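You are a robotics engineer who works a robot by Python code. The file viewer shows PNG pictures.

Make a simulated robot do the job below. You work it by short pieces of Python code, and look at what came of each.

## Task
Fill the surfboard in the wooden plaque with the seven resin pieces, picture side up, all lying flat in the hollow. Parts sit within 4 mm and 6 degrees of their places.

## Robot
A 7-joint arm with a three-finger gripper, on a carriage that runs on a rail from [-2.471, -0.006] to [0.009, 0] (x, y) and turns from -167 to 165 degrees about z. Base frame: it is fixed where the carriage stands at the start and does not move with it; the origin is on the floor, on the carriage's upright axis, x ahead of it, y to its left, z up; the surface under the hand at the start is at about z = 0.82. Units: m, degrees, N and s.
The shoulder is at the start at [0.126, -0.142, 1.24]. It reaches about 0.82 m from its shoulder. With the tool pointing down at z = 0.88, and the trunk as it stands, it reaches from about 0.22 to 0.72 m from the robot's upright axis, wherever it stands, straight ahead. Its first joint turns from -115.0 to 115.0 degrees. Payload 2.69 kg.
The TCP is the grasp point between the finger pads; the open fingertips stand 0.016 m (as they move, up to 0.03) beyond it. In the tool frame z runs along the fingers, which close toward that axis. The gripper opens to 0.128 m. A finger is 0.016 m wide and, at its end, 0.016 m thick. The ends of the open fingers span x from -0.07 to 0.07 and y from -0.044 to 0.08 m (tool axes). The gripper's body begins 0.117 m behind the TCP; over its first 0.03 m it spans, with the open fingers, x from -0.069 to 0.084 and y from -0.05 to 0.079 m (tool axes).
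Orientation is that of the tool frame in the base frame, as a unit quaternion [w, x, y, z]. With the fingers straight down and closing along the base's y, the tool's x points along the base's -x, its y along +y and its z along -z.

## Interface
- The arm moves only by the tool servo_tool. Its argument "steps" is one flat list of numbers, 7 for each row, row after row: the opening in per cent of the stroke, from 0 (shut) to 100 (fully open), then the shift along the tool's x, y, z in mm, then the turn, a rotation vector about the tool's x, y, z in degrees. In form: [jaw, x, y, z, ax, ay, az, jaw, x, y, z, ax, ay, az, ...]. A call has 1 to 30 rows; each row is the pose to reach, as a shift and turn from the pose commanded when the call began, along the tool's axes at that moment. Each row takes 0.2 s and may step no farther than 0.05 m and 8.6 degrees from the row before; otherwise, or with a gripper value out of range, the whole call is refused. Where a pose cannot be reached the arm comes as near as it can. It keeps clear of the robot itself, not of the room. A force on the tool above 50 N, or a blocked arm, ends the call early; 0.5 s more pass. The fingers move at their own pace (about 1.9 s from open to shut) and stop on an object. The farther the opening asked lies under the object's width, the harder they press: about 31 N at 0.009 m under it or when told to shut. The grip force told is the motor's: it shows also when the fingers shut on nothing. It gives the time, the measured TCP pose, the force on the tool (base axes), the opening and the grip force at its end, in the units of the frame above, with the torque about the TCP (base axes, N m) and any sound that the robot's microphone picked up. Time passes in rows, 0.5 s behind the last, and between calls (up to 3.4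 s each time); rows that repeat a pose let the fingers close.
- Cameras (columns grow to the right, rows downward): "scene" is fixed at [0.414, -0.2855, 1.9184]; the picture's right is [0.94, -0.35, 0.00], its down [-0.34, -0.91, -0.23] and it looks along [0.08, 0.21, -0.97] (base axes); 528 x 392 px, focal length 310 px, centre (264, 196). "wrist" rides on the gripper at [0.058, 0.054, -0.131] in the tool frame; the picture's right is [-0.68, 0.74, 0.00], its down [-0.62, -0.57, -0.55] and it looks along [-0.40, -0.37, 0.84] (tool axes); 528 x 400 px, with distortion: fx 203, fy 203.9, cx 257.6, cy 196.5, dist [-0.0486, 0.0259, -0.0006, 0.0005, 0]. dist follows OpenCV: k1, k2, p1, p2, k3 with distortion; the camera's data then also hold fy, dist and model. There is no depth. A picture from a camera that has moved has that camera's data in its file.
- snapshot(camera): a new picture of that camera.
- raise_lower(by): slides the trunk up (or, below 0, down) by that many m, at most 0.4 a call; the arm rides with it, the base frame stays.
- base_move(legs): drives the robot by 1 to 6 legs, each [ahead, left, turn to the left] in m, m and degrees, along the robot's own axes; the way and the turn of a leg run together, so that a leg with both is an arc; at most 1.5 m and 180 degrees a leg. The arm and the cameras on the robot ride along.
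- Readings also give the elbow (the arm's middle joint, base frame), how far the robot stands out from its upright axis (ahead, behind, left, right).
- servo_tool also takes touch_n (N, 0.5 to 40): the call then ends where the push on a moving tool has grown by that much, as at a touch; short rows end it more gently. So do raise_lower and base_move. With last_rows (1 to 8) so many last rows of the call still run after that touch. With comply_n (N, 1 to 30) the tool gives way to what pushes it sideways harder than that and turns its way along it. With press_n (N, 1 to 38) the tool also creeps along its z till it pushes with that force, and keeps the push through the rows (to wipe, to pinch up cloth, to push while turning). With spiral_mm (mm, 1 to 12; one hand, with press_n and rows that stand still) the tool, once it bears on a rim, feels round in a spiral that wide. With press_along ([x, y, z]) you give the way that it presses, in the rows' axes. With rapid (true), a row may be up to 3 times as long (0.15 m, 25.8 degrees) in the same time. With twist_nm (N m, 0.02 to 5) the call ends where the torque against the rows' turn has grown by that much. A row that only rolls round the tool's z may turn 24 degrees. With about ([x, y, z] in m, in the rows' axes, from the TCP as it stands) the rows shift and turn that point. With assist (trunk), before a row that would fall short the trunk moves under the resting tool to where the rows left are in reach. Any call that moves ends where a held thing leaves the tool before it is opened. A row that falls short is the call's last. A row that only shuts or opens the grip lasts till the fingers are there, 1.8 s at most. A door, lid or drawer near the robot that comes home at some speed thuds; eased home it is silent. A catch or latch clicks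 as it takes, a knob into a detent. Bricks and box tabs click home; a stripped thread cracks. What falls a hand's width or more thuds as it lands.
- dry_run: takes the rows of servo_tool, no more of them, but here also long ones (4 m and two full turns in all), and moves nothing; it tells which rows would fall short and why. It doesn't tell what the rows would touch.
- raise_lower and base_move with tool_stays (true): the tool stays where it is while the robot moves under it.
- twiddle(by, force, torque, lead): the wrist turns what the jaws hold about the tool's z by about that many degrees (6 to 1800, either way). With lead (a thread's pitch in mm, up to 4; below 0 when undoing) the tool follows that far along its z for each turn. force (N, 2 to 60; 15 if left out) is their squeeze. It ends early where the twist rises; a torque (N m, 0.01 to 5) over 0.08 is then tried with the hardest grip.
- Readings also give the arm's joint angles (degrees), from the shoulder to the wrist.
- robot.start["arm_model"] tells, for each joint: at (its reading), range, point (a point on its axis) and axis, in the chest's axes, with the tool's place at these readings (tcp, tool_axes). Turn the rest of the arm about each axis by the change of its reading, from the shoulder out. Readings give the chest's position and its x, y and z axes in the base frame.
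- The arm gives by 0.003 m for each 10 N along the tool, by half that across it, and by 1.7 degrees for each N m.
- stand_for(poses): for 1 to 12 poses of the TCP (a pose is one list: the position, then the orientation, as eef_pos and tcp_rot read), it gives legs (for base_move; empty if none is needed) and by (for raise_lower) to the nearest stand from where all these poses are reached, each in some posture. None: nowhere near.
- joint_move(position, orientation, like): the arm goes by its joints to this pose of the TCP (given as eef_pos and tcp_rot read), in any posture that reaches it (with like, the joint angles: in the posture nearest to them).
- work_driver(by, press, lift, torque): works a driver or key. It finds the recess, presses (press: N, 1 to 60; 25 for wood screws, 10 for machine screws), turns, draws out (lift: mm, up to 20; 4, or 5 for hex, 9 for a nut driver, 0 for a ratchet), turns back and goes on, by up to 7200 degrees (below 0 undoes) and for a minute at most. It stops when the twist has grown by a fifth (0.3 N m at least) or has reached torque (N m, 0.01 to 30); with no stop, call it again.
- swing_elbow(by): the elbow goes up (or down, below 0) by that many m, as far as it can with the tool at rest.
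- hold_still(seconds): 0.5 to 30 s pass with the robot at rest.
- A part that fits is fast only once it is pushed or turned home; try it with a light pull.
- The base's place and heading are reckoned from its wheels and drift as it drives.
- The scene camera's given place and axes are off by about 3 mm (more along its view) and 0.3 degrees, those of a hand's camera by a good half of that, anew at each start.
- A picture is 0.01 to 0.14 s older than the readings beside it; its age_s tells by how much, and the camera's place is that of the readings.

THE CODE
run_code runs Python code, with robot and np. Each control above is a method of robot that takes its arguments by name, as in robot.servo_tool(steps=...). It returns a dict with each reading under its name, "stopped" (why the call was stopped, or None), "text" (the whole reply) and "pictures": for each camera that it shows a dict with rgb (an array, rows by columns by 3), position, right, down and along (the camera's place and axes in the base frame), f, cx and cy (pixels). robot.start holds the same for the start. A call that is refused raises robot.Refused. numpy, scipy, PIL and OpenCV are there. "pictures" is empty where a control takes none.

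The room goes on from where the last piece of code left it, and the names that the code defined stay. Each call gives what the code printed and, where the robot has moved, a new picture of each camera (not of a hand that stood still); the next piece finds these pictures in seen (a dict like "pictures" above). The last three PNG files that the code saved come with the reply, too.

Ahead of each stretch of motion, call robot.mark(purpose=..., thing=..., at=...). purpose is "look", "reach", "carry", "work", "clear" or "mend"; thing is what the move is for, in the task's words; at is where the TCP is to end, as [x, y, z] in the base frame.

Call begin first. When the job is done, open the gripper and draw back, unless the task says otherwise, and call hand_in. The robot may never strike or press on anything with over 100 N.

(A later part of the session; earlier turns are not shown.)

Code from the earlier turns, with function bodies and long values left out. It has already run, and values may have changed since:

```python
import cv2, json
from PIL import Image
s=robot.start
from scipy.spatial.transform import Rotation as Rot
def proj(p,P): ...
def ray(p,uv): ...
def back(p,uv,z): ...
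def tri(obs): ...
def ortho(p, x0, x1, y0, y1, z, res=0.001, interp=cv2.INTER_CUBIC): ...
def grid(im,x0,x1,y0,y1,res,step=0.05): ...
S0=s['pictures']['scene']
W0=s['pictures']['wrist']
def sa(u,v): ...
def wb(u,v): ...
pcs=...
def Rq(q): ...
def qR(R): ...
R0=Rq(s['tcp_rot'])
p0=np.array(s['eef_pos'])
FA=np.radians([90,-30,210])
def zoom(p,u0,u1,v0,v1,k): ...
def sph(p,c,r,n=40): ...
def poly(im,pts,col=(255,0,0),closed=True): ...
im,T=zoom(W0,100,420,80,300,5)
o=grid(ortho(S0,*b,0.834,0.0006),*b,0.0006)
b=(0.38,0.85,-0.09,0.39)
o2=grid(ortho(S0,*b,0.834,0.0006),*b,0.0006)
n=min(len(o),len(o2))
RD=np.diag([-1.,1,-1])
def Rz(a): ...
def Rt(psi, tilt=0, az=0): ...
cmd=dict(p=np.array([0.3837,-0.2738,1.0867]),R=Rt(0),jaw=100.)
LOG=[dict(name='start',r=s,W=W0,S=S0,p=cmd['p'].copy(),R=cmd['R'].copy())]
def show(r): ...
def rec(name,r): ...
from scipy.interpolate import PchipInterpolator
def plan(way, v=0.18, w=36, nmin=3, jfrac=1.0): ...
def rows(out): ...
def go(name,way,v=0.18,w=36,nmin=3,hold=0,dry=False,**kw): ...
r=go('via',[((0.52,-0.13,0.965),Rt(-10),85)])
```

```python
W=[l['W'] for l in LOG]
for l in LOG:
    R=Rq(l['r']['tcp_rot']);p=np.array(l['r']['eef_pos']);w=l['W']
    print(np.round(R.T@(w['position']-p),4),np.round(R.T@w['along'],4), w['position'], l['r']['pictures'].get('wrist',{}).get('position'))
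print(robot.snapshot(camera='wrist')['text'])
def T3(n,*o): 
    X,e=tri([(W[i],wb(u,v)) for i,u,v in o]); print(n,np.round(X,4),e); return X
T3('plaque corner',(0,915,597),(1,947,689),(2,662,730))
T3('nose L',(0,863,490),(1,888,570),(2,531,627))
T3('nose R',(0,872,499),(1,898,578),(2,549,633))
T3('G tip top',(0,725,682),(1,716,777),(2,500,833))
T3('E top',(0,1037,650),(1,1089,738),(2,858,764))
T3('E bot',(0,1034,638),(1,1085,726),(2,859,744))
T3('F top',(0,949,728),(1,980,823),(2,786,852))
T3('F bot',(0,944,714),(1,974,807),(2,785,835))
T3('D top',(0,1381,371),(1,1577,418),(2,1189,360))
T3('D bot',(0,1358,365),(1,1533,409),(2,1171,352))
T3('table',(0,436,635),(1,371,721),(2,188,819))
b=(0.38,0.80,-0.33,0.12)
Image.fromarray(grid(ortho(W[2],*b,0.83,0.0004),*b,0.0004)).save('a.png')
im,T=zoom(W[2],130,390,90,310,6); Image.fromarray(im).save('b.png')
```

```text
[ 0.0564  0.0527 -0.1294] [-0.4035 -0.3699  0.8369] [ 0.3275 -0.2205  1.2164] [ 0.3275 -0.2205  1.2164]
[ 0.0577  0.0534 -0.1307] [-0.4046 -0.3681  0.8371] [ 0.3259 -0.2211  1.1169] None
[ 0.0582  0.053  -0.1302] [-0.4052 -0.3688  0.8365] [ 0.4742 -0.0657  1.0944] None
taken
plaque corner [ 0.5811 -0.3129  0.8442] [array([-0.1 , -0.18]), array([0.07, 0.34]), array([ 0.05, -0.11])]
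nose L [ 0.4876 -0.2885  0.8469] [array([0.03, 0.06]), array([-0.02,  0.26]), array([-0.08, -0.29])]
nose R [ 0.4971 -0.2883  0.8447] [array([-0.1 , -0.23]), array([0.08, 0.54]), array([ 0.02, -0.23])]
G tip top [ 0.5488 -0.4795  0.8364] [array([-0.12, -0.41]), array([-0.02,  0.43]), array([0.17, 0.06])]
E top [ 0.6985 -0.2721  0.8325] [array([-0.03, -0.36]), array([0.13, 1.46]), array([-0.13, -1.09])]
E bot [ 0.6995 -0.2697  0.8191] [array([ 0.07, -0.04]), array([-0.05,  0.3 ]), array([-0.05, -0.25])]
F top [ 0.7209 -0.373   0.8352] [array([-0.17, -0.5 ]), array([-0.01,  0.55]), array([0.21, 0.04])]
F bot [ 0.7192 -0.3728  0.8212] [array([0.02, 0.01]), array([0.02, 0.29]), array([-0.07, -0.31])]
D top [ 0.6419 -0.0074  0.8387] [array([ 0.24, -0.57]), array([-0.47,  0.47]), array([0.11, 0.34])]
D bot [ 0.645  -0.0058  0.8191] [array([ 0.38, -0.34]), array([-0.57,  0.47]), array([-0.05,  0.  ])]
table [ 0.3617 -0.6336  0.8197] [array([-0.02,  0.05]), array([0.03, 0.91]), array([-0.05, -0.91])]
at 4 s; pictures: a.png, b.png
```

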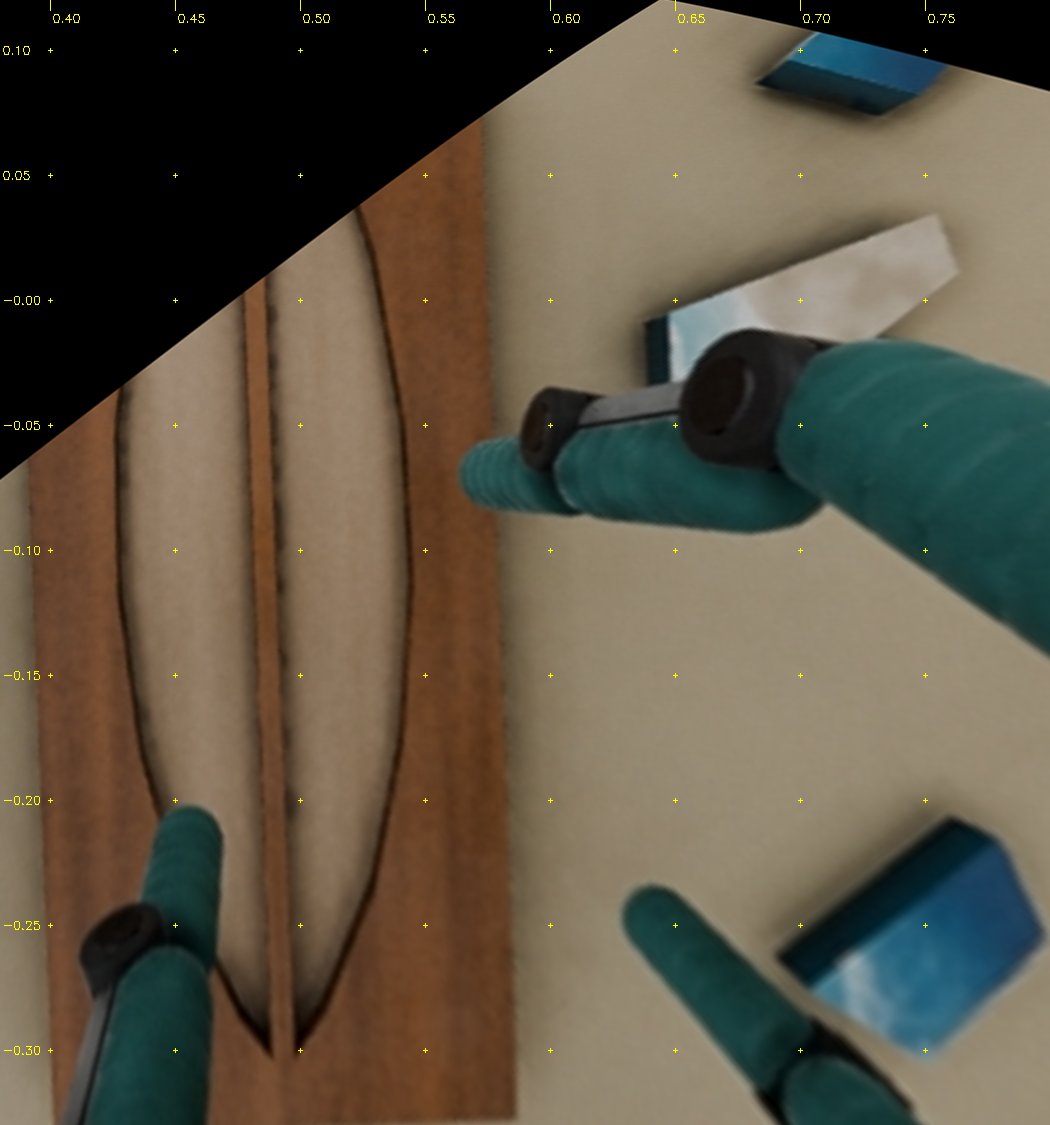

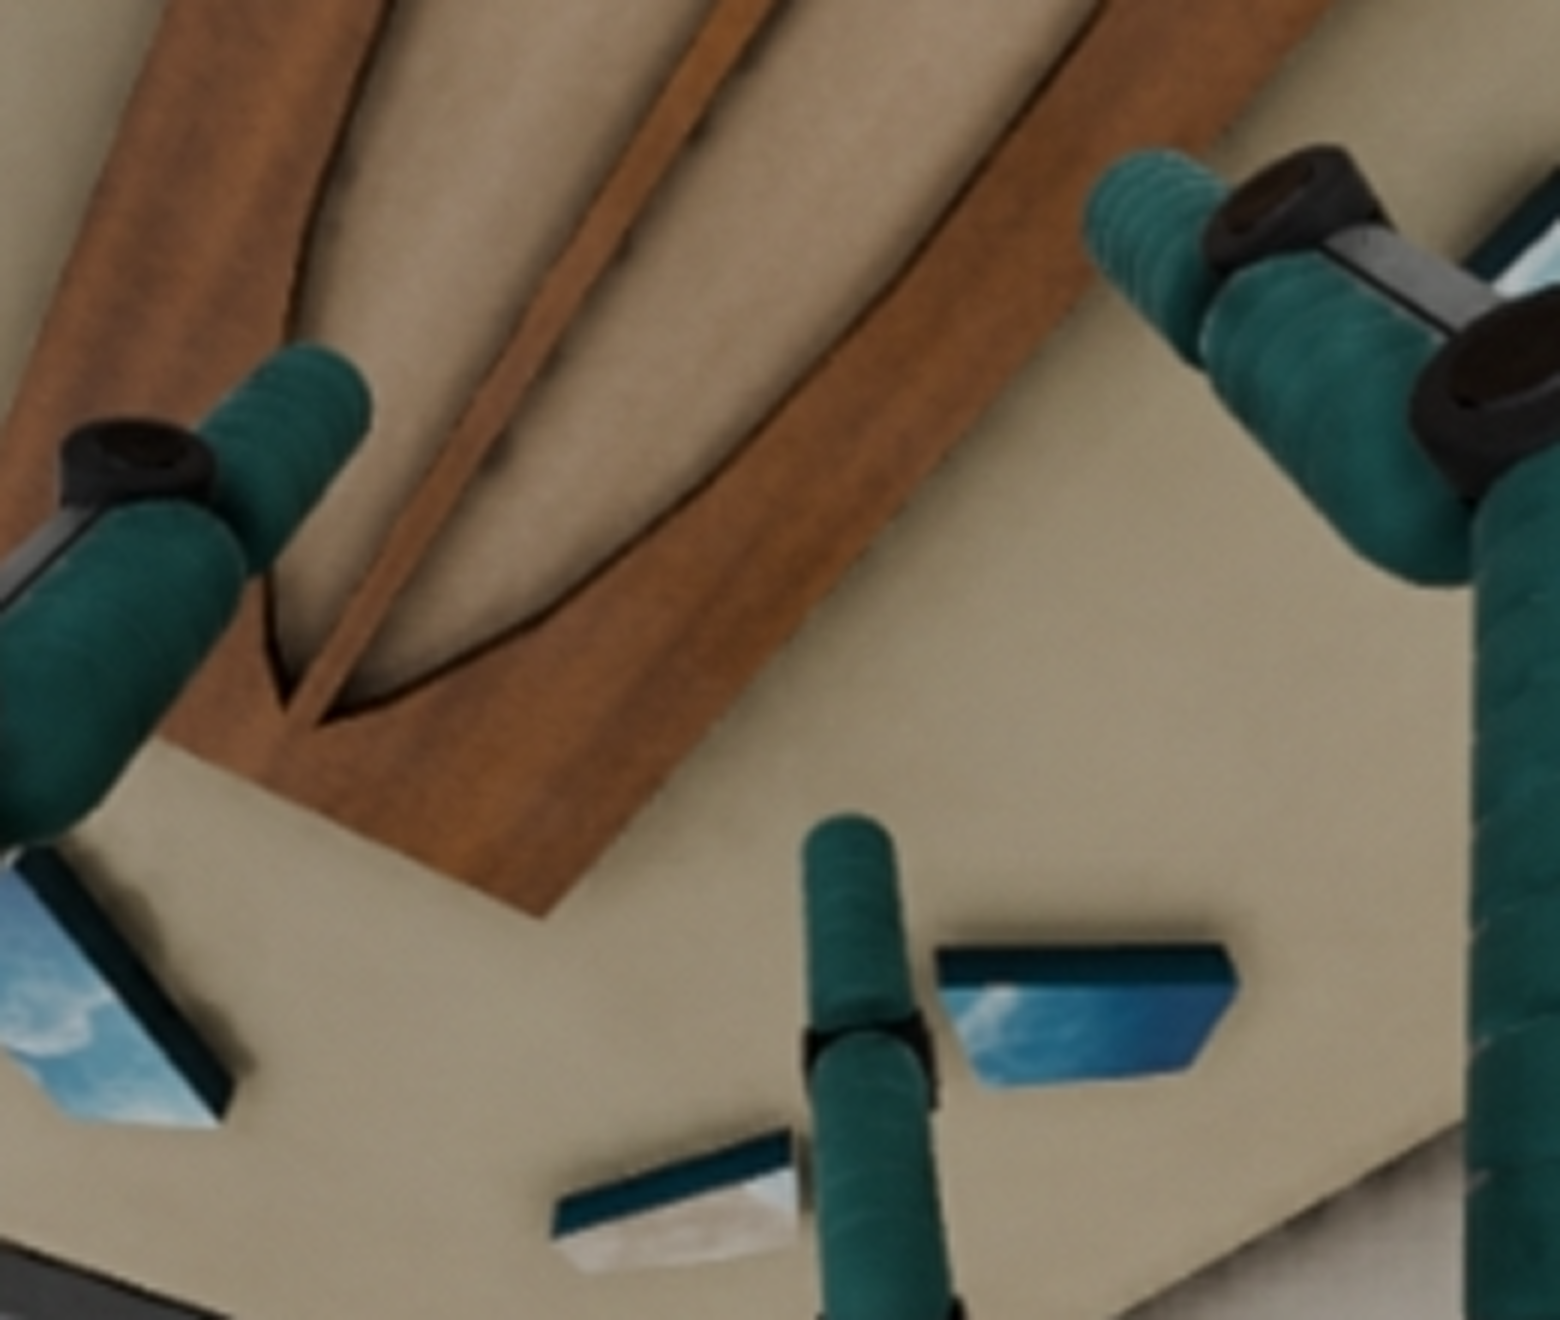

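```python
r=go('D hover',[((0.694,0.0,0.90),Rt(-40),69)])
Image.fromarray(LOG[-1]['W']['rgb']).resize((528*3,400*3),Image.LANCZOS).save('a.png')
```

```text
{'stopped': None, 'time': 5.7, 'eef_pos': [0.6963, 0.0002, 0.8978], 'tcp_rot': [-0.001, 0.342, 0.94, 0.0], 'force': [0.1, 0.0, 0.2], 'wrist_torque': [-0.01, 0.05, 0.02], 'gripper_width': 0.0879, 'grip_force': 0.1, 'joint angles': [14.5, -19.1, 61.2, 59.7, -19.1, 69.5, 25.4], 'chest position': [-0.0002, 0.0004, 1.1606]}
  >> joints allow a turn about the tool's z of: [150.0, -190.0]
view 3 D hover err mm [ 2.3  0.2 -2.2] deg [0.04 0.11 0.01]
at 6 s; pictures: scene, wrist, a.png
```

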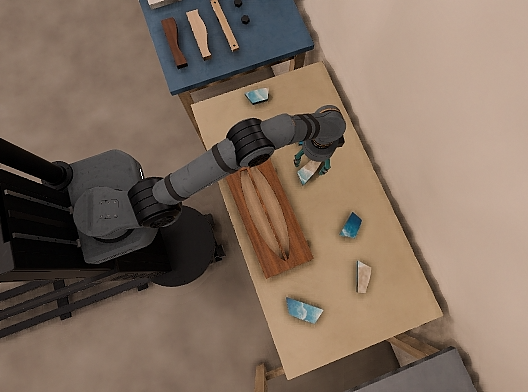

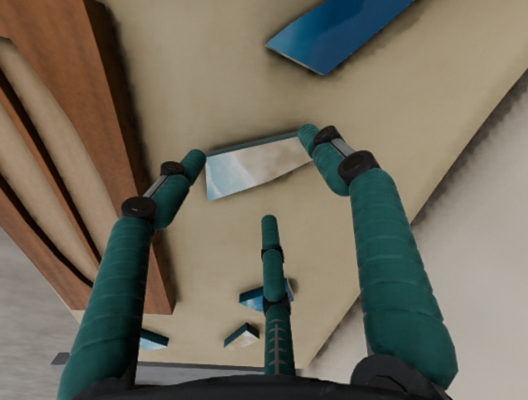

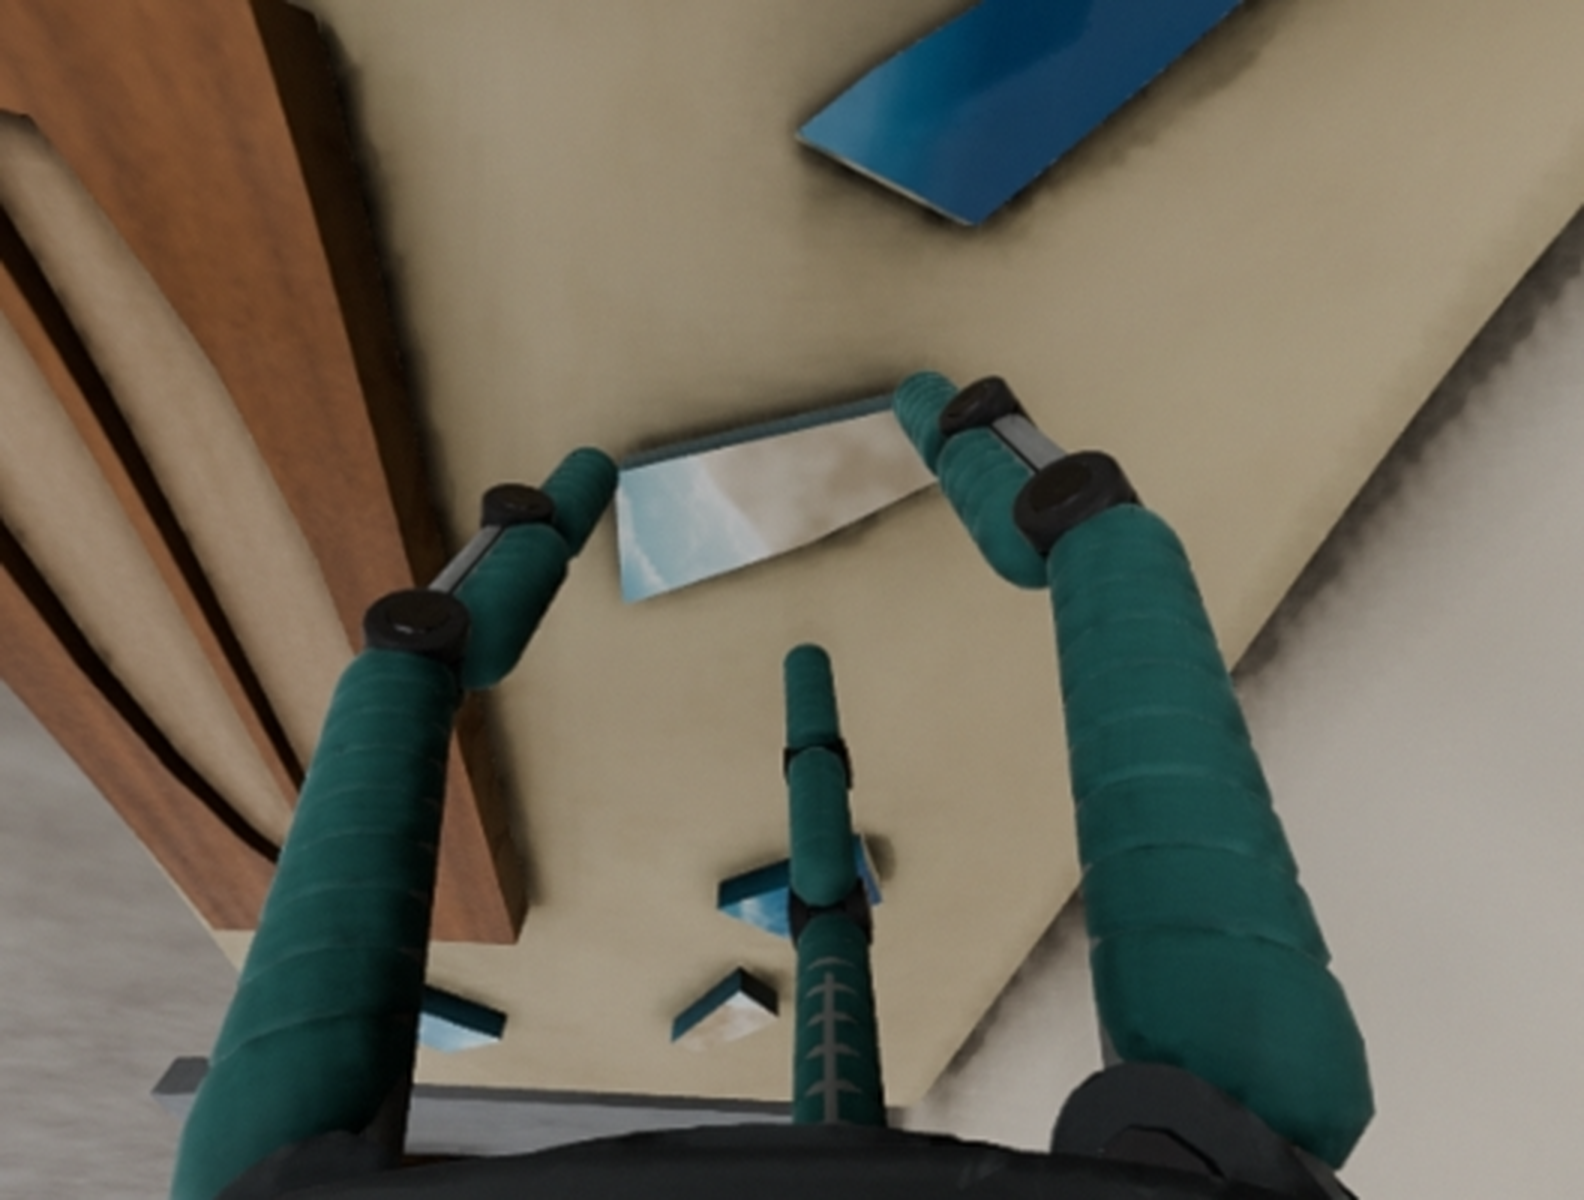

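```python
from scipy.optimize import least_squares
from scipy.ndimage import map_coordinates, gaussian_filter
def cam_in_tool(l):
    R=Rq(l['r']['tcp_rot']);p=np.array(l['r']['eef_pos']);w=l['W']
    return R.T@(w['position']-p), R.T@np.stack([w['right'],w['down'],w['along']],1)
for l in LOG: print(np.round(cam_in_tool(l)[0],4), np.round(Rot.from_matrix(cam_in_tool(l)[1]).as_rotvec(degrees=True),2))
CT=np.array([0.0578,0.0534,-0.1306]); CR=Rot.from_matrix([cam_in_tool(l)[1] for l in LOG]).mean().as_matrix()
def mkcam(w,pos,M):
    c=dict(w); c.update(position=pos,right=M[:,0],down=M[:,1],along=M[:,2]); return c
def toolcam(w,d=np.zeros(6)): return mkcam(w,CT+d[:3],Rot.from_rotvec(d[3:]).as_matrix()@CR)
def tippts(w,r,z):
    c=toolcam(w); g=w['rgb'].astype(float); G=g[...,0]
    out=[]
    for a in FA:
        P=np.array([r*np.cos(a),r*np.sin(a),z]); u=proj(c,P); d=proj(c,P+[0,0,0.005])-u; t0=np.arctan2(d[1],d[0]); pts=[]
        for t in t0+np.radians(np.arange(-85,86,10)):
            rr=np.arange(2,22,0.1); xy=u+rr[:,None]*[np.cos(t),np.sin(t)]
            col=np.stack([map_coordinates(g[...,k],[xy[:,1],xy[:,0]],order=1) for k in range(3)],1)
            m=col[:,1]-col[:,0]; i=np.argmax(m<8)
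            if i<15 or i>len(rr)-20: continue
            a_,b_=col[max(i-22,0)],col[min(i+18,len(rr)-1)]; f=(col-a_)@(b_-a_)/((b_-a_)@(b_-a_)); j=max(i-22,0)+np.argmax(f[max(i-22,0):]>0.5)
            pts.append(xy[j])
        out.append(np.array(pts))
    return out
TP=[(LOG[1]['W'],tippts(LOG[1]['W'],0.070,0.008)),(LOG[2]['W'],tippts(LOG[2]['W'],0.0605,0.014)),(LOG[3]['W'],tippts(LOG[3]['W'],0.05,0.018))]
def res(x,free):
    d=x[:6]*1e-3*free; rho=x[6]; o=[]
    for k,(w,tp) in enumerate(TP):
        c=toolcam(w,d)
        for a,pts in zip(FA,tp):
            P=np.array([x[7+2*k]*np.cos(a),x[7+2*k]*np.sin(a),x[8+2*k]])*1e-3
            dd=ray(c,pts); dd/=np.linalg.norm(dd,axis=1)[:,None]
            o+=list((np.linalg.norm(np.cross(dd,P-c['position']),axis=1)*1e3-rho)/0.3)
    return np.r_[o,x[:3]/1.7,x[3:6]/3]
for free in (0,1):
    f=least_squares(res,np.r_[np.zeros(6),8,70,8,60,14,50,18],args=(free,),loss='soft_l1'); print(np.round(f.x,2),np.std(f.fun)*0.3)
im,T=zoom(LOG[3]['W'],160,350,110,250,8); c=toolcam(LOG[3]['W'],f.x[:6]*1e-3)
for a,pts in zip(FA,TP[2][1]):
    poly(im,T(sph(c,np.array([f.x[11]*np.cos(a),f.x[11]*np.sin(a),f.x[12]])*1e-3,f.x[6]*1e-3)))
    for q in T(pts): cv2.circle(im,tuple(int(round(v)) for v in q),2,(255,255,0),-1)
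Image.fromarray(im).save('a.png')
b=(0.62,0.80,-0.08,0.14)
Image.fromarray(np.hstack([grid(ortho(LOG[i]['W'],*b,0.836,0.00025),*b,0.00025,0.02) for i in (2,3)])).save('b.png')
```

```text
[ 0.0564  0.0527 -0.1294] [-16.8  -38.14 128.06]
[ 0.0577  0.0534 -0.1307] [-16.92 -38.05 128.03]
[ 0.0582  0.053  -0.1302] [-16.96 -38.12 128.06]
[ 0.0578  0.0536 -0.1309] [-16.82 -38.3  128.11]
[ 0.    0.    0.    0.    0.    0.    7.77 71.39 10.33 61.94 16.52 51.52
 21.12] 0.6049284074446865
[-3.22 -3.26  0.   -0.8   0.95 -0.44  7.35 67.37  2.51 58.47  8.37 48.61
 12.7 ] 0.575875937305025
at 6 s; pictures: a.png, b.png
```

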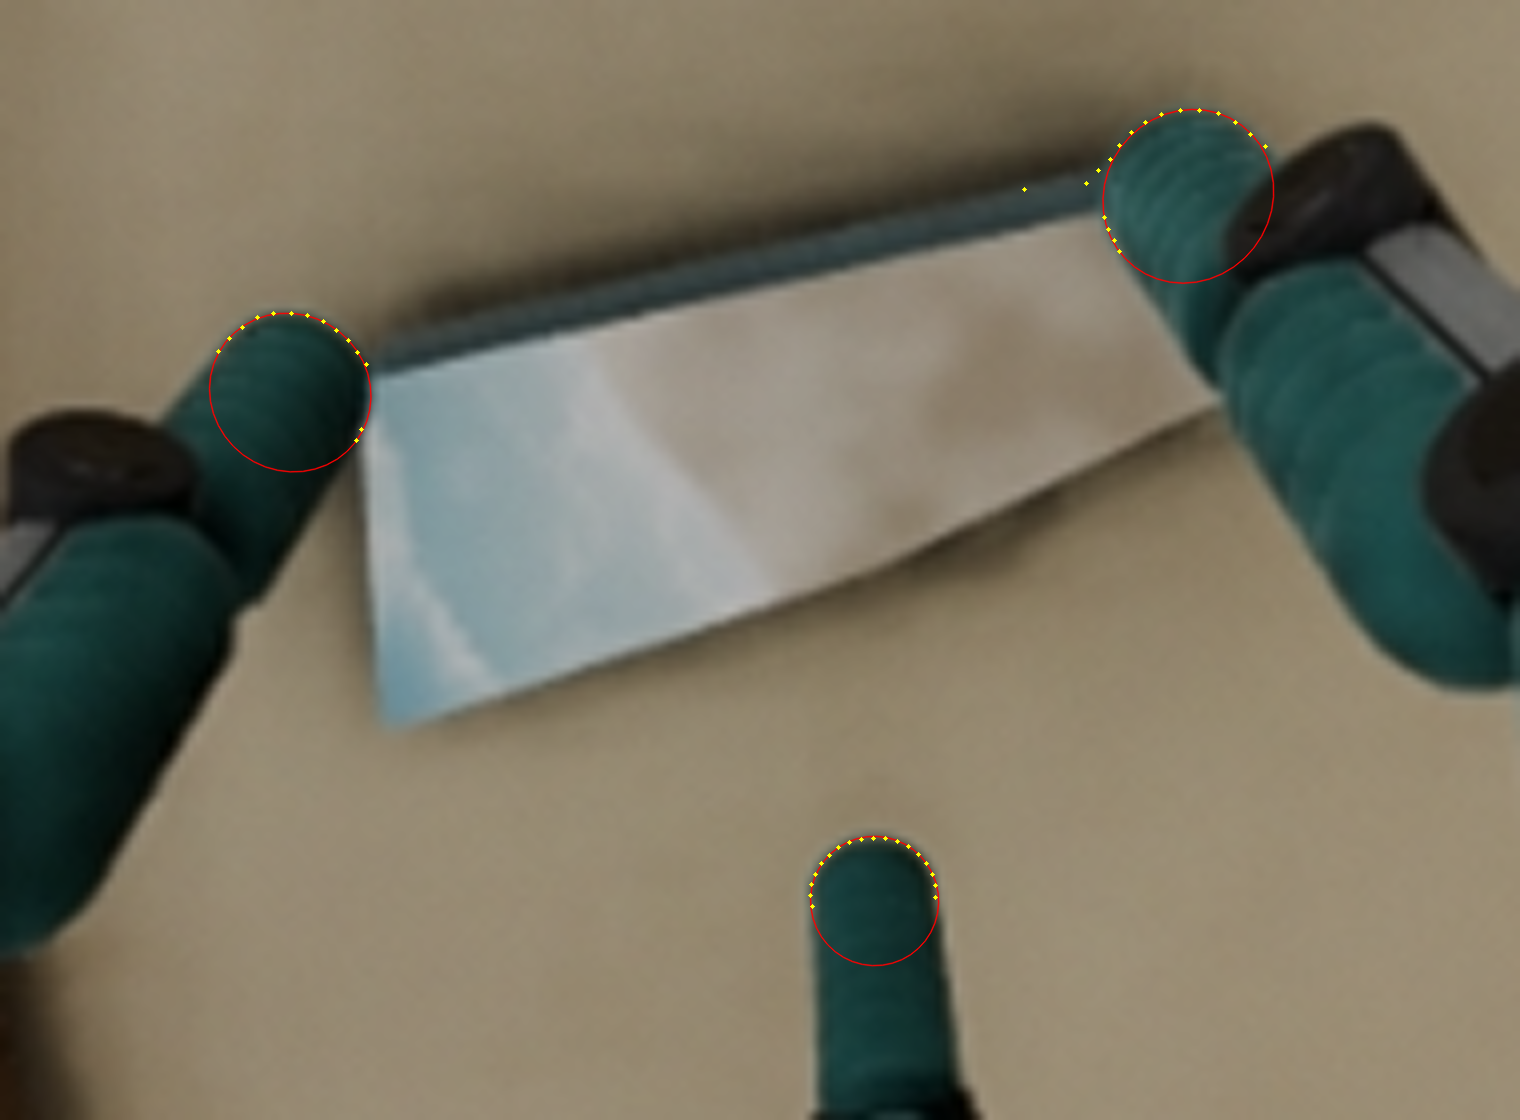

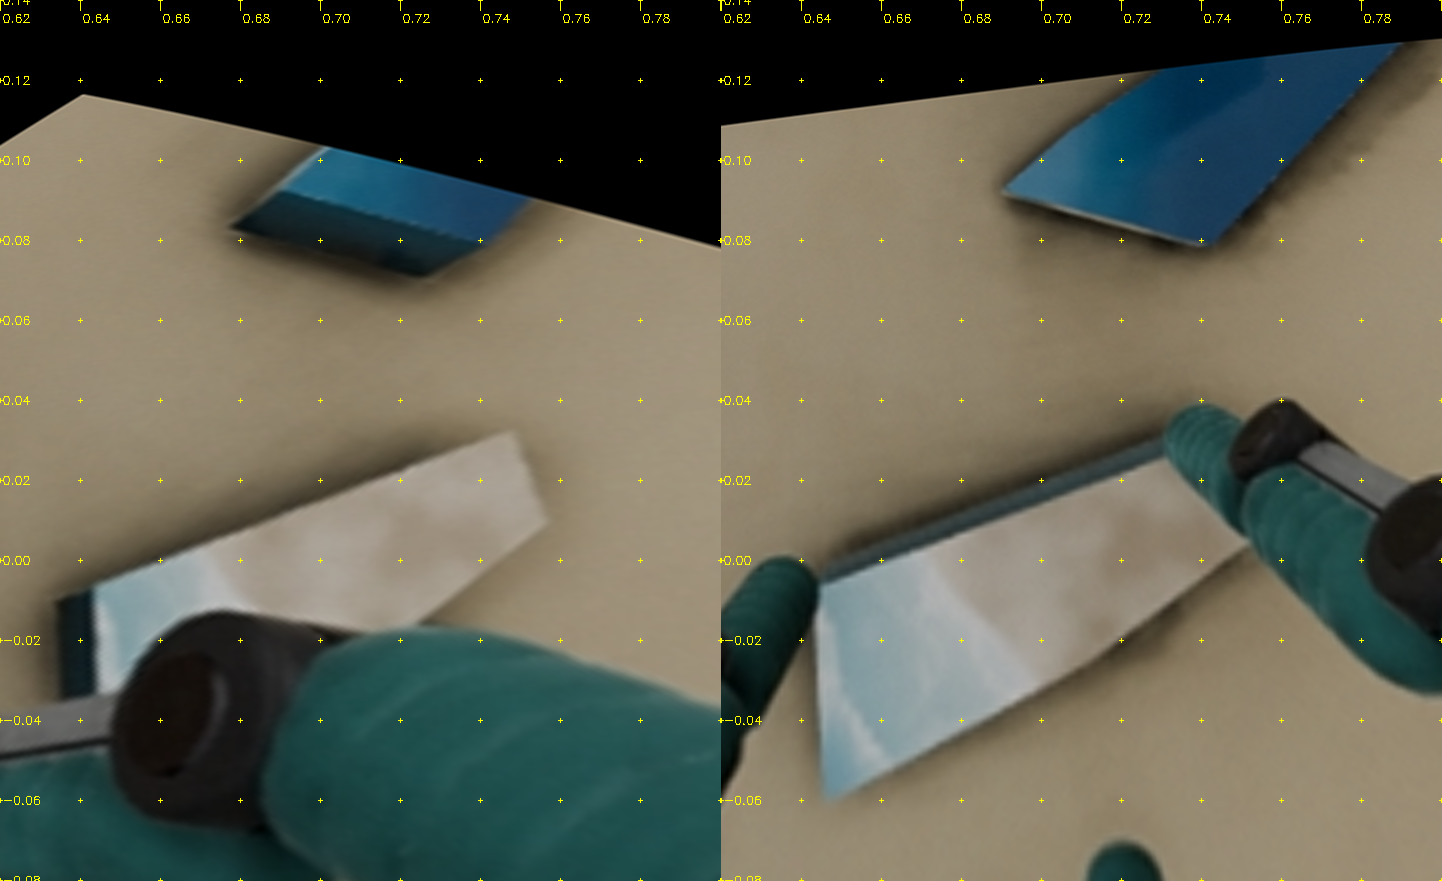

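```python
def est(l=None):
    l=l or LOG[-1]; w=l['W']
    R1=Rq(l['r']['tcp_rot']); R2=np.stack([w['right'],w['down'],w['along']],1)@CR.T
    R=Rot.from_matrix([R1,R2]).mean().as_matrix()
    return (np.array(l['r']['eef_pos'])+w['position']-R@CT)/2,R
def sync(): cmd['p']=est()[0]
def ext(r): return 0.0306-(0.069-np.sqrt(0.069**2-(r-0.0288)**2))
def jawr(r): return 2*(r-0.00755)/0.128*100
def big(i=-1,n='a.png'): Image.fromarray(LOG[i]['W']['rgb']).resize((528*3,400*3),Image.LANCZOS).save(n)
sync()
robot.mark(purpose='reach',thing='long tail resin piece',at=[0.6906,-0.0015,0.855])
r=go('D down',[((0.6906,-0.0015,0.855),Rt(-39.9),69)],v=0.05,touch_n=4)
if not r['stopped']:
    r=go('D grip',[(cmd['p'],cmd['R'],45)],nmin=1)
big()
```

```text
{'stopped': None, 'time': 7.9, 'eef_pos': [0.688, -0.0014, 0.8571], 'tcp_rot': [-0.001, 0.341, 0.94, -0.001], 'force': [0.1, -0.4, -0.1], 'wrist_torque': [0.01, -0.01, 0.0], 'gripper_width': 0.0879, 'grip_force': 0.2, 'joint angles': [15.6, -20.5, 64.7, 63.1, -16.4, 61.3, 28.2], 'chest position': [-0.0001, 0.0002, 1.1606]}
  >> joints allow a turn about the tool's z of: [150.0, -200.0]
view 4 D down err mm [-2.6  0.1  2.1] deg [-0.07  0.15  0.02]
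{'stopped': None, 'time': 9.4, 'eef_pos': [0.6879, -0.0014, 0.8572], 'tcp_rot': [-0.001, 0.341, 0.94, -0.001], 'force': [0.3, 0.4, -0.3], 'wrist_torque': [0.06, -0.03, -0.02], 'gripper_width': 0.0612, 'grip_force': 11.7, 'joint angles': [15.6, -20.5, 64.6, 63.1, -16.5, 61.3, 28.2], 'chest position': [-0.0001, 0.0003, 1.1606]}
  >> mean force: [-0.21, -0.14, 0.31]
  >> joints allow a turn about the tool's z of: [150.0, -200.0]
view 5 D grip err mm [-2.7  0.1  2.2] deg [-0.07  0.15  0.02]
at 9 s; pictures: scene, wrist, a.png
```

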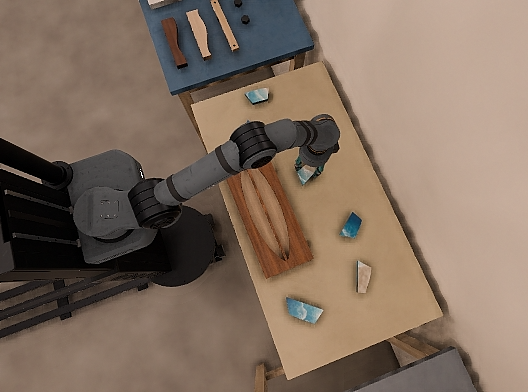

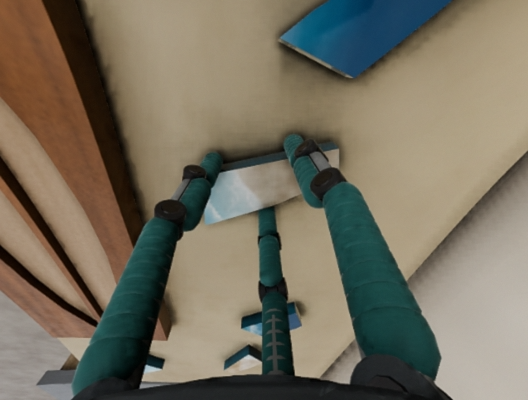

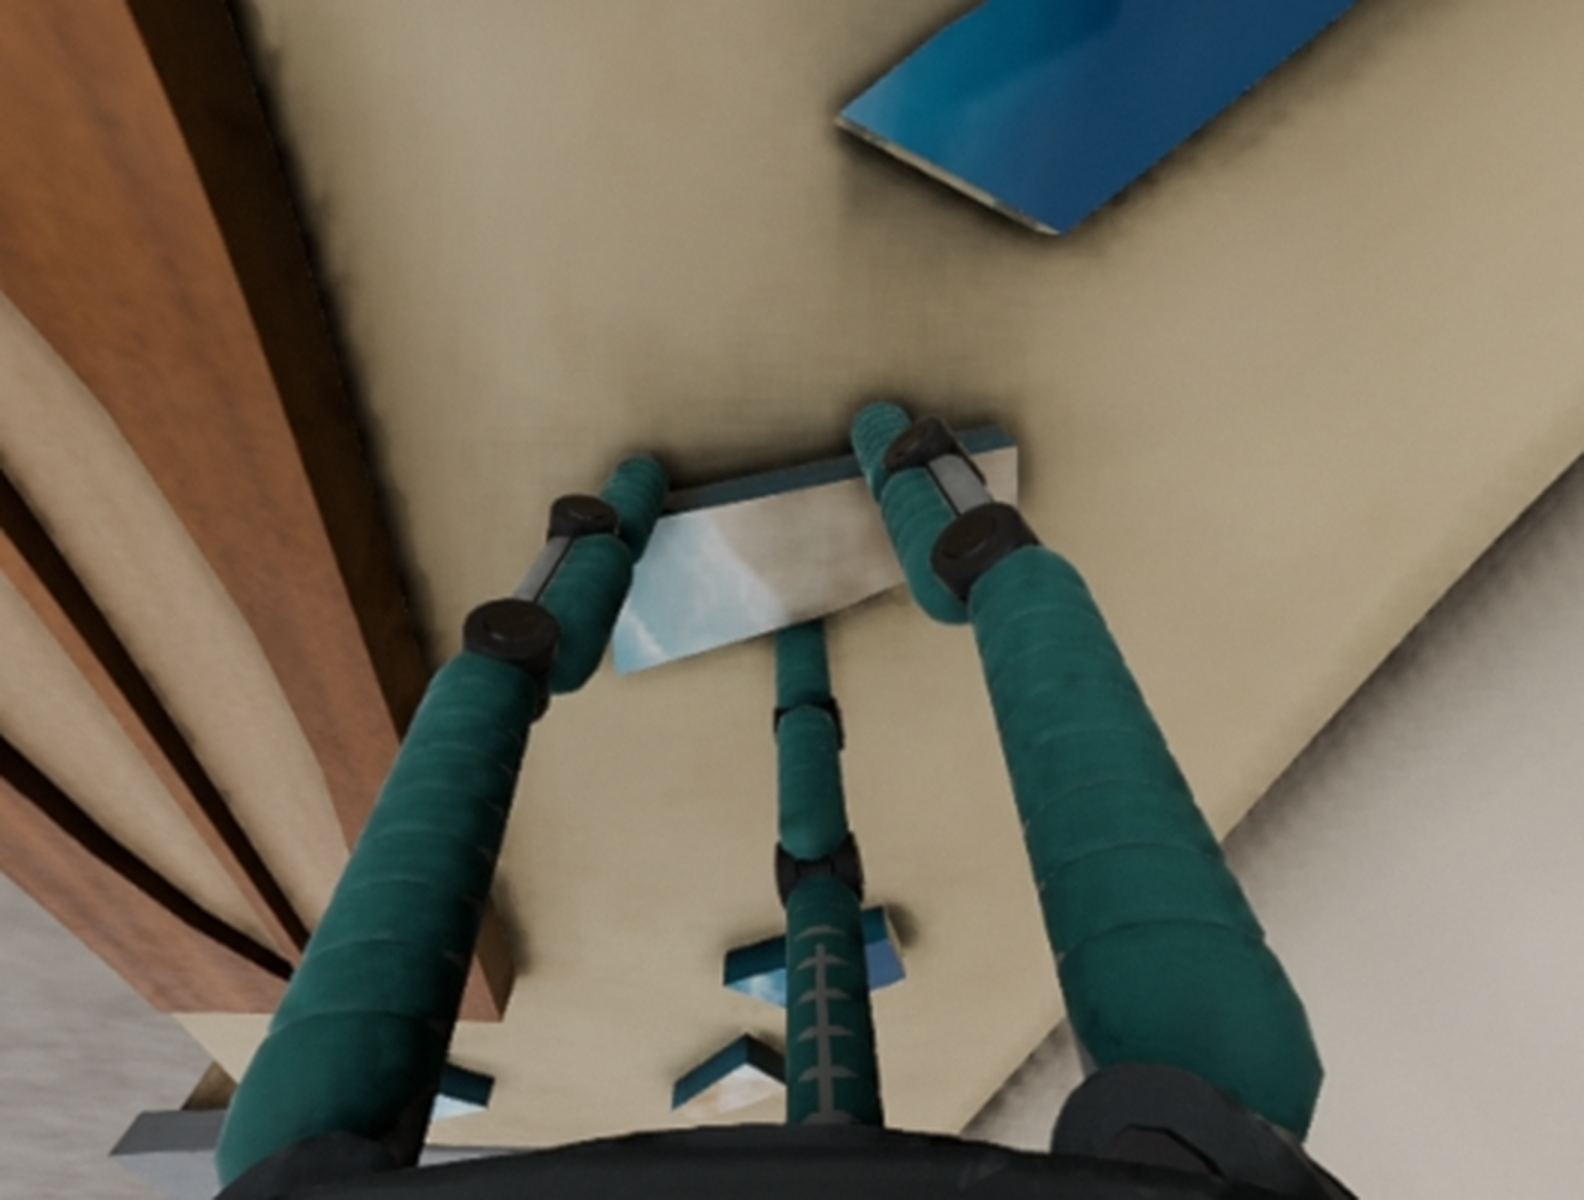

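```python
cmd['p']=np.array([0.6881,-0.0015,0.8571])
PL=dict(o=np.array([0.4924,-0.2884]),th=92.2,z=0.844)
def pl2w(st,dz=0.0,PL_=None):
    q=PL_ or PL; st=np.asarray(st,float); a=np.radians(q['th']); u=np.array([np.cos(a),np.sin(a)]); v=np.array([-u[1],u[0]])
    xy=q['o']+st[...,:1]*u+st[...,1:2]*v
    return np.concatenate([xy,np.full(xy.shape[:-1]+(1,),q['z']+dz)],-1)
def orthoP(c,s0=-0.04,s1=0.40,t0=-0.1,t1=0.1,res=0.00028,dz=0,g=0.02):
    X,Y=np.meshgrid(np.arange(s0,s1,res),np.arange(t1,t0,-res)); uv=proj(c,pl2w(np.stack([X,Y],-1),dz)).astype(np.float32)
    im=cv2.remap(c['rgb'],uv[...,0],uv[...,1],cv2.INTER_CUBIC)
    return (grid(im,s0,s1,t0,t1,res,g) if g else im),(lambda st:np.stack([(np.asarray(st)[...,0]-s0)/res,(t1-np.asarray(st)[...,1])/res],-1))
Image.fromarray(np.vstack([orthoP(LOG[i]['W'])[0] for i in (0,2)])).save('a.png')
Image.fromarray(np.vstack([orthoP(c)[0] for c in (LOG[3]['W'],LOG[0]['S'])])).save('b.png')
```

```text
at 9 s; pictures: a.png, b.png
```

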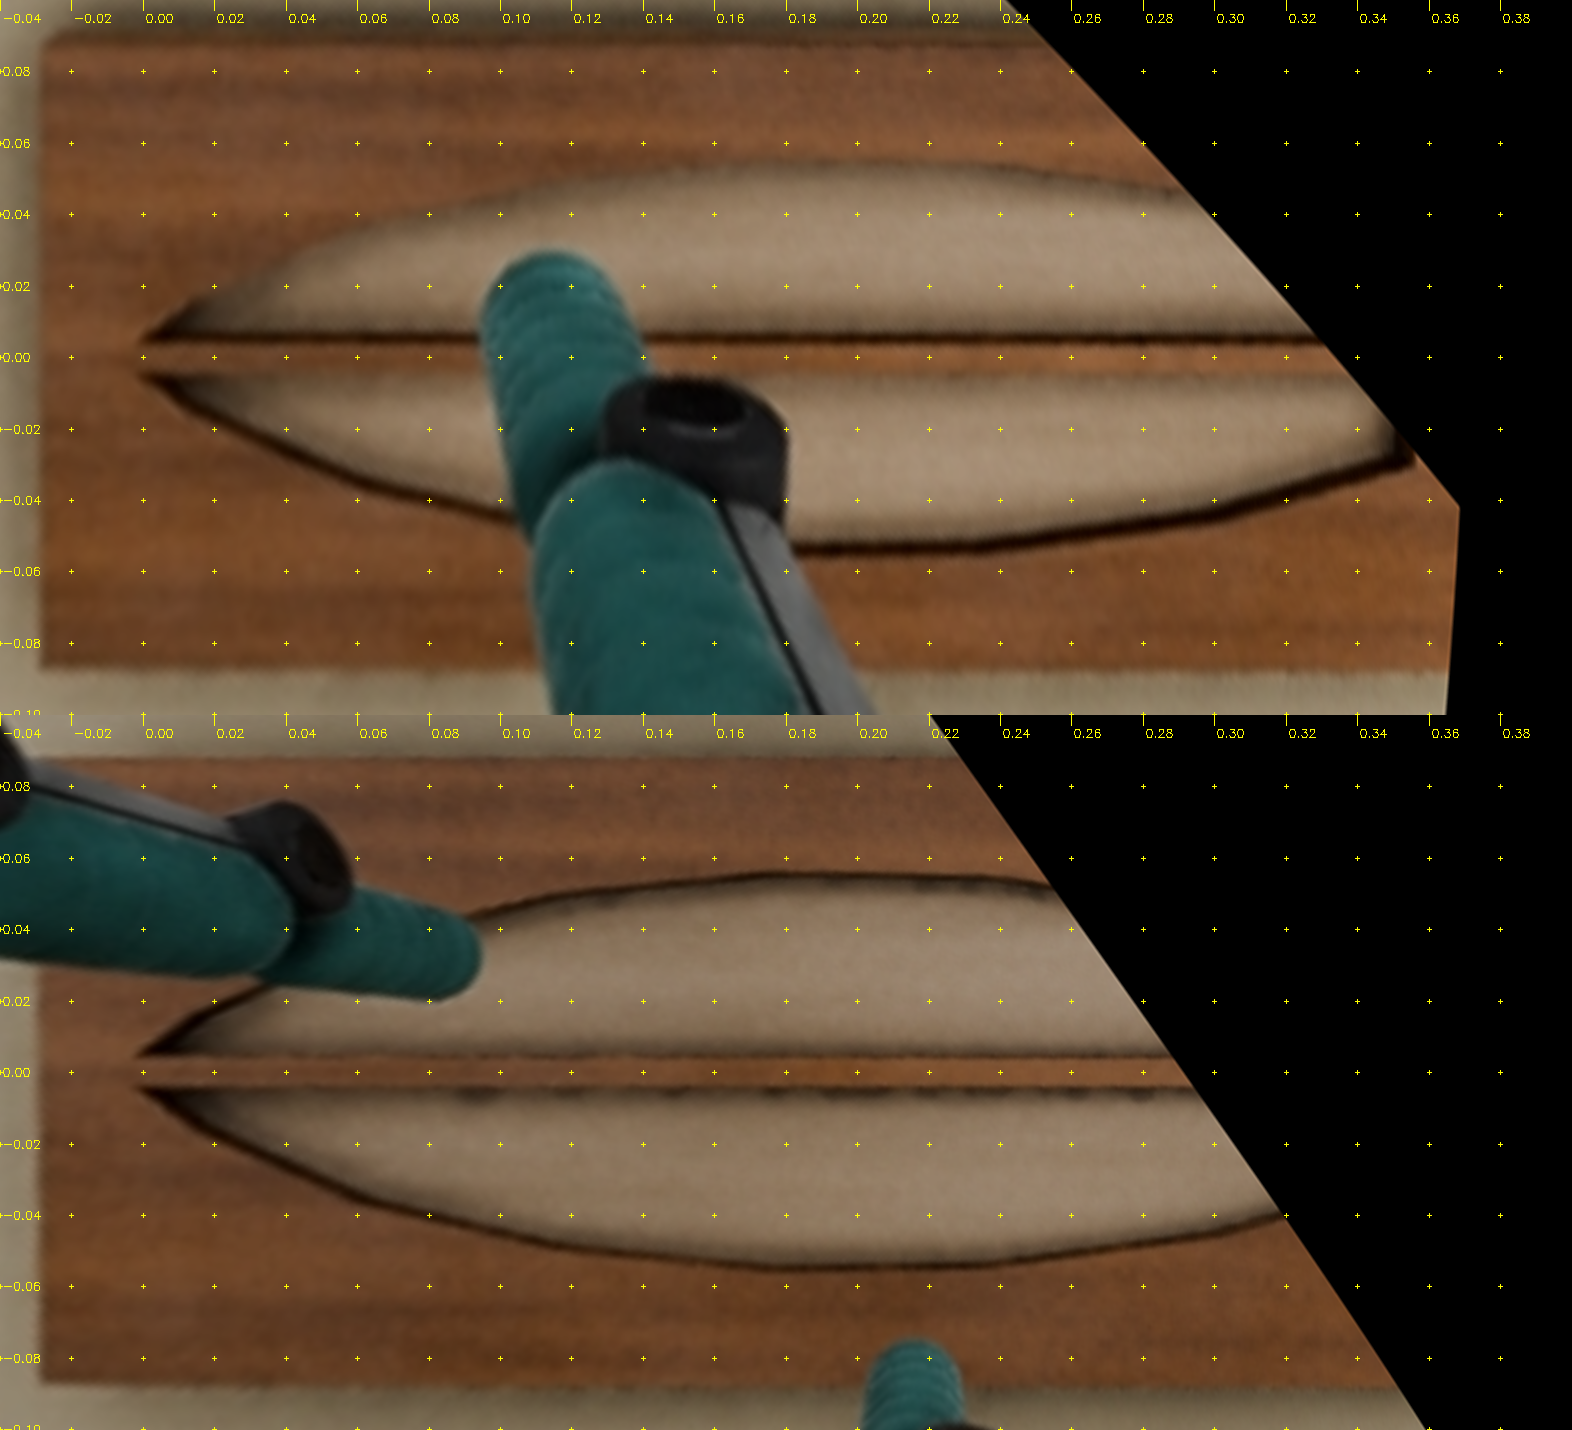

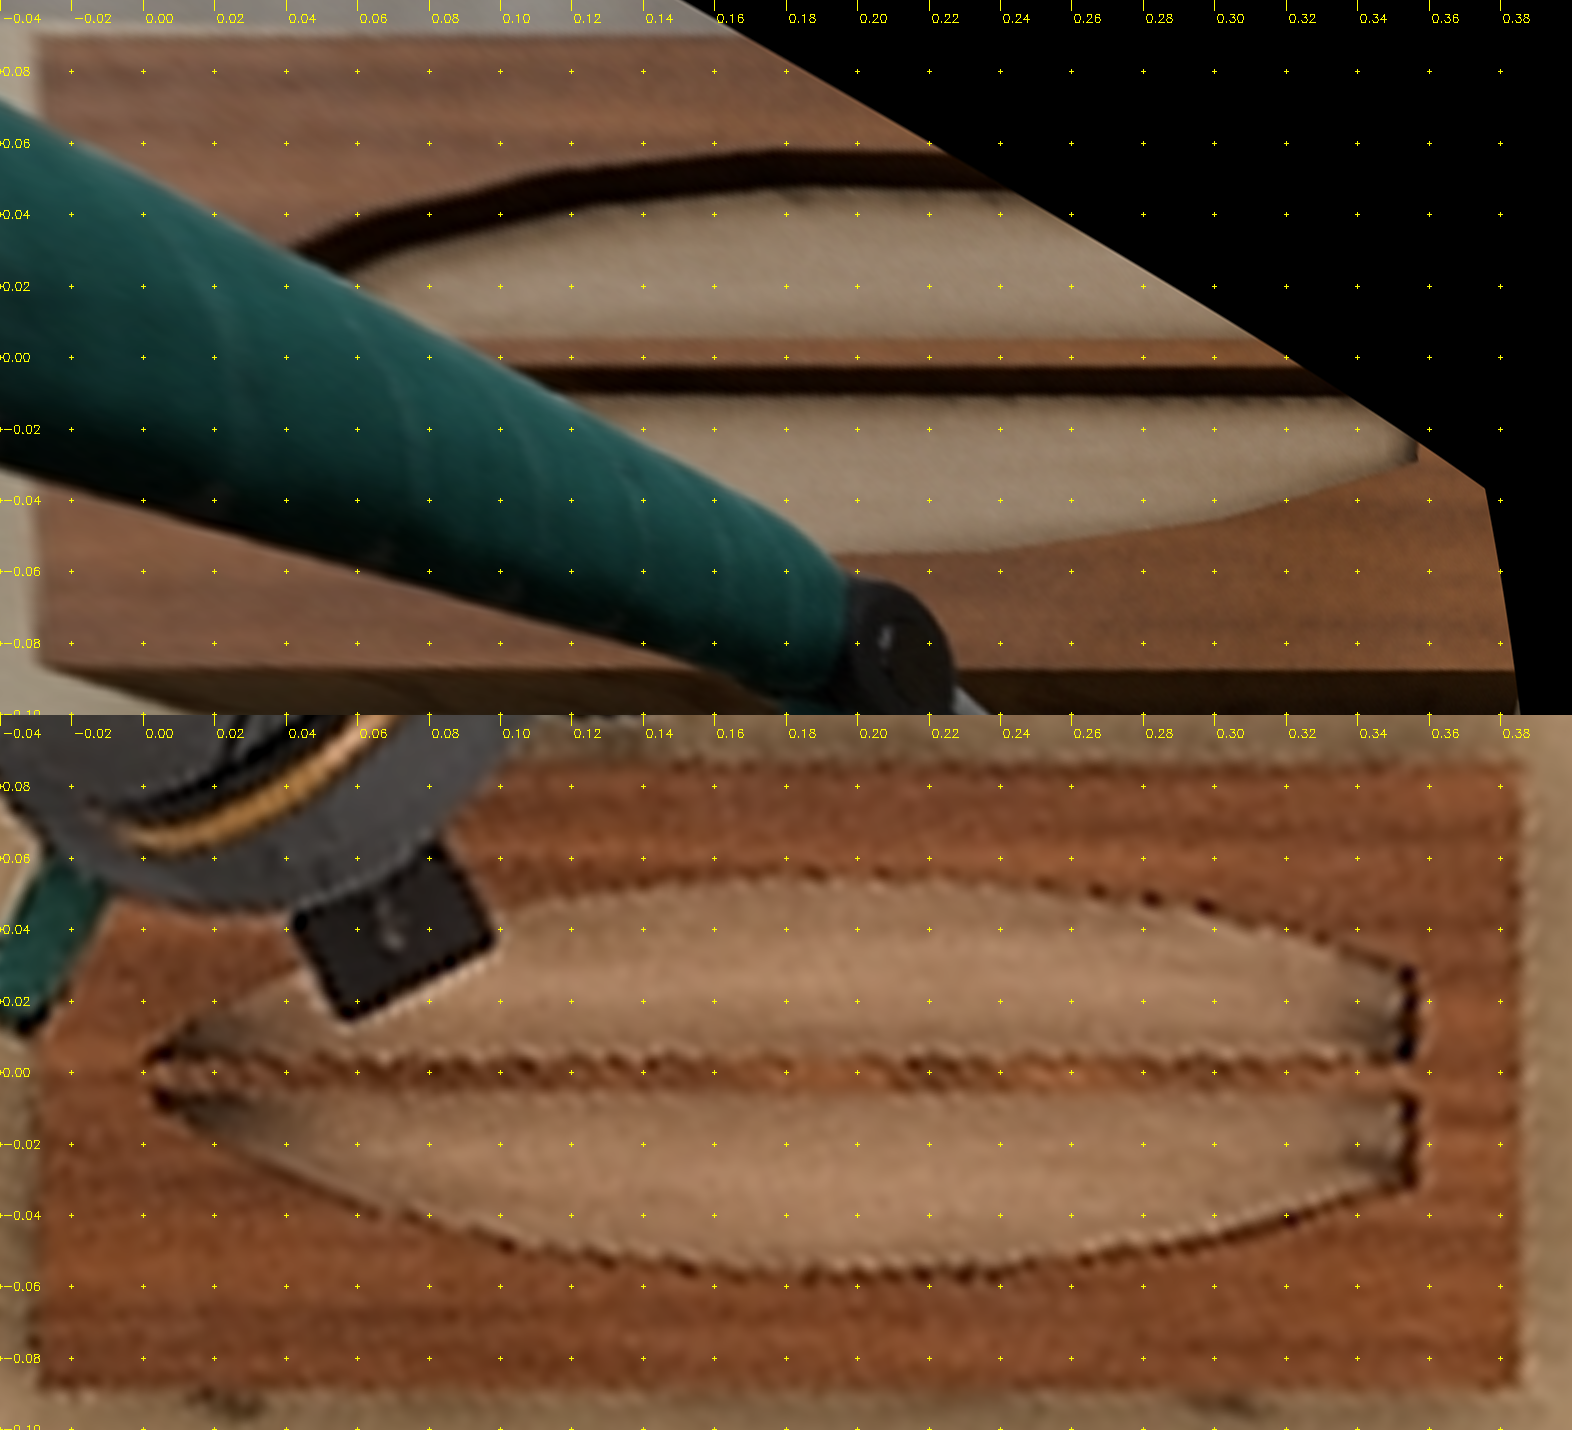

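```python
def fmask(l,grow=0.0):
    w=l['W']; c=toolcam(w); r=l['r']['gripper_width']/2+0.00755; zt=ext(r)-0.0057
    m=np.zeros(w['rgb'].shape[:2],np.uint8)
    ch=[((r,zt,0.0085),(r,zt-0.03,0.009)),((r+0.007,zt-0.029,0.0125),(r+0.007,zt-0.029,0.0125)),((r+0.001,zt-0.035,0.010),(r+0.001,zt-0.06,0.010)),((r+0.007,zt-0.029,0.009),(r+0.012,zt-0.066,0.009)),((r+0.012,zt-0.066,0.014),(r+0.012,zt-0.066,0.014)),((r+0.012,zt-0.066,0.012),(0.041,-0.115,0.014))]
    for a in FA:
        for seg in ch:
            pts=np.vstack([sph(c,np.array([q[0]*np.cos(a),q[0]*np.sin(a),q[1]]),q[2]+grow) for q in seg])
            cv2.fillConvexPoly(m,cv2.convexHull(np.round(np.clip(pts,-2000,2000)).astype(np.int32)),1)
    m[368:]=1; m[350:,345:415]=1
    return cv2.dilate(m,np.ones((3,3),np.uint8))
o=[]
for i in (2,5):
    im=LOG[i]['W']['rgb'].copy(); m=fmask(LOG[i]); im[m>0]=im[m>0]*0.7+np.array([70,0,70]); o.append(im)
Image.fromarray(np.hstack(o)).resize((1584,600),Image.LANCZOS).save('a.png')
im,T=zoom(LOG[5]['W'],185,355,120,240,9); Image.fromarray(im).save('b.png')
a=robot.snapshot(camera='wrist')['pictures']['wrist']['rgb'].astype(float); print(np.std(a-LOG[5]['W']['rgb']))
```

```text
2.1661780662638894
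at 9 s; pictures: a.png, b.png
```

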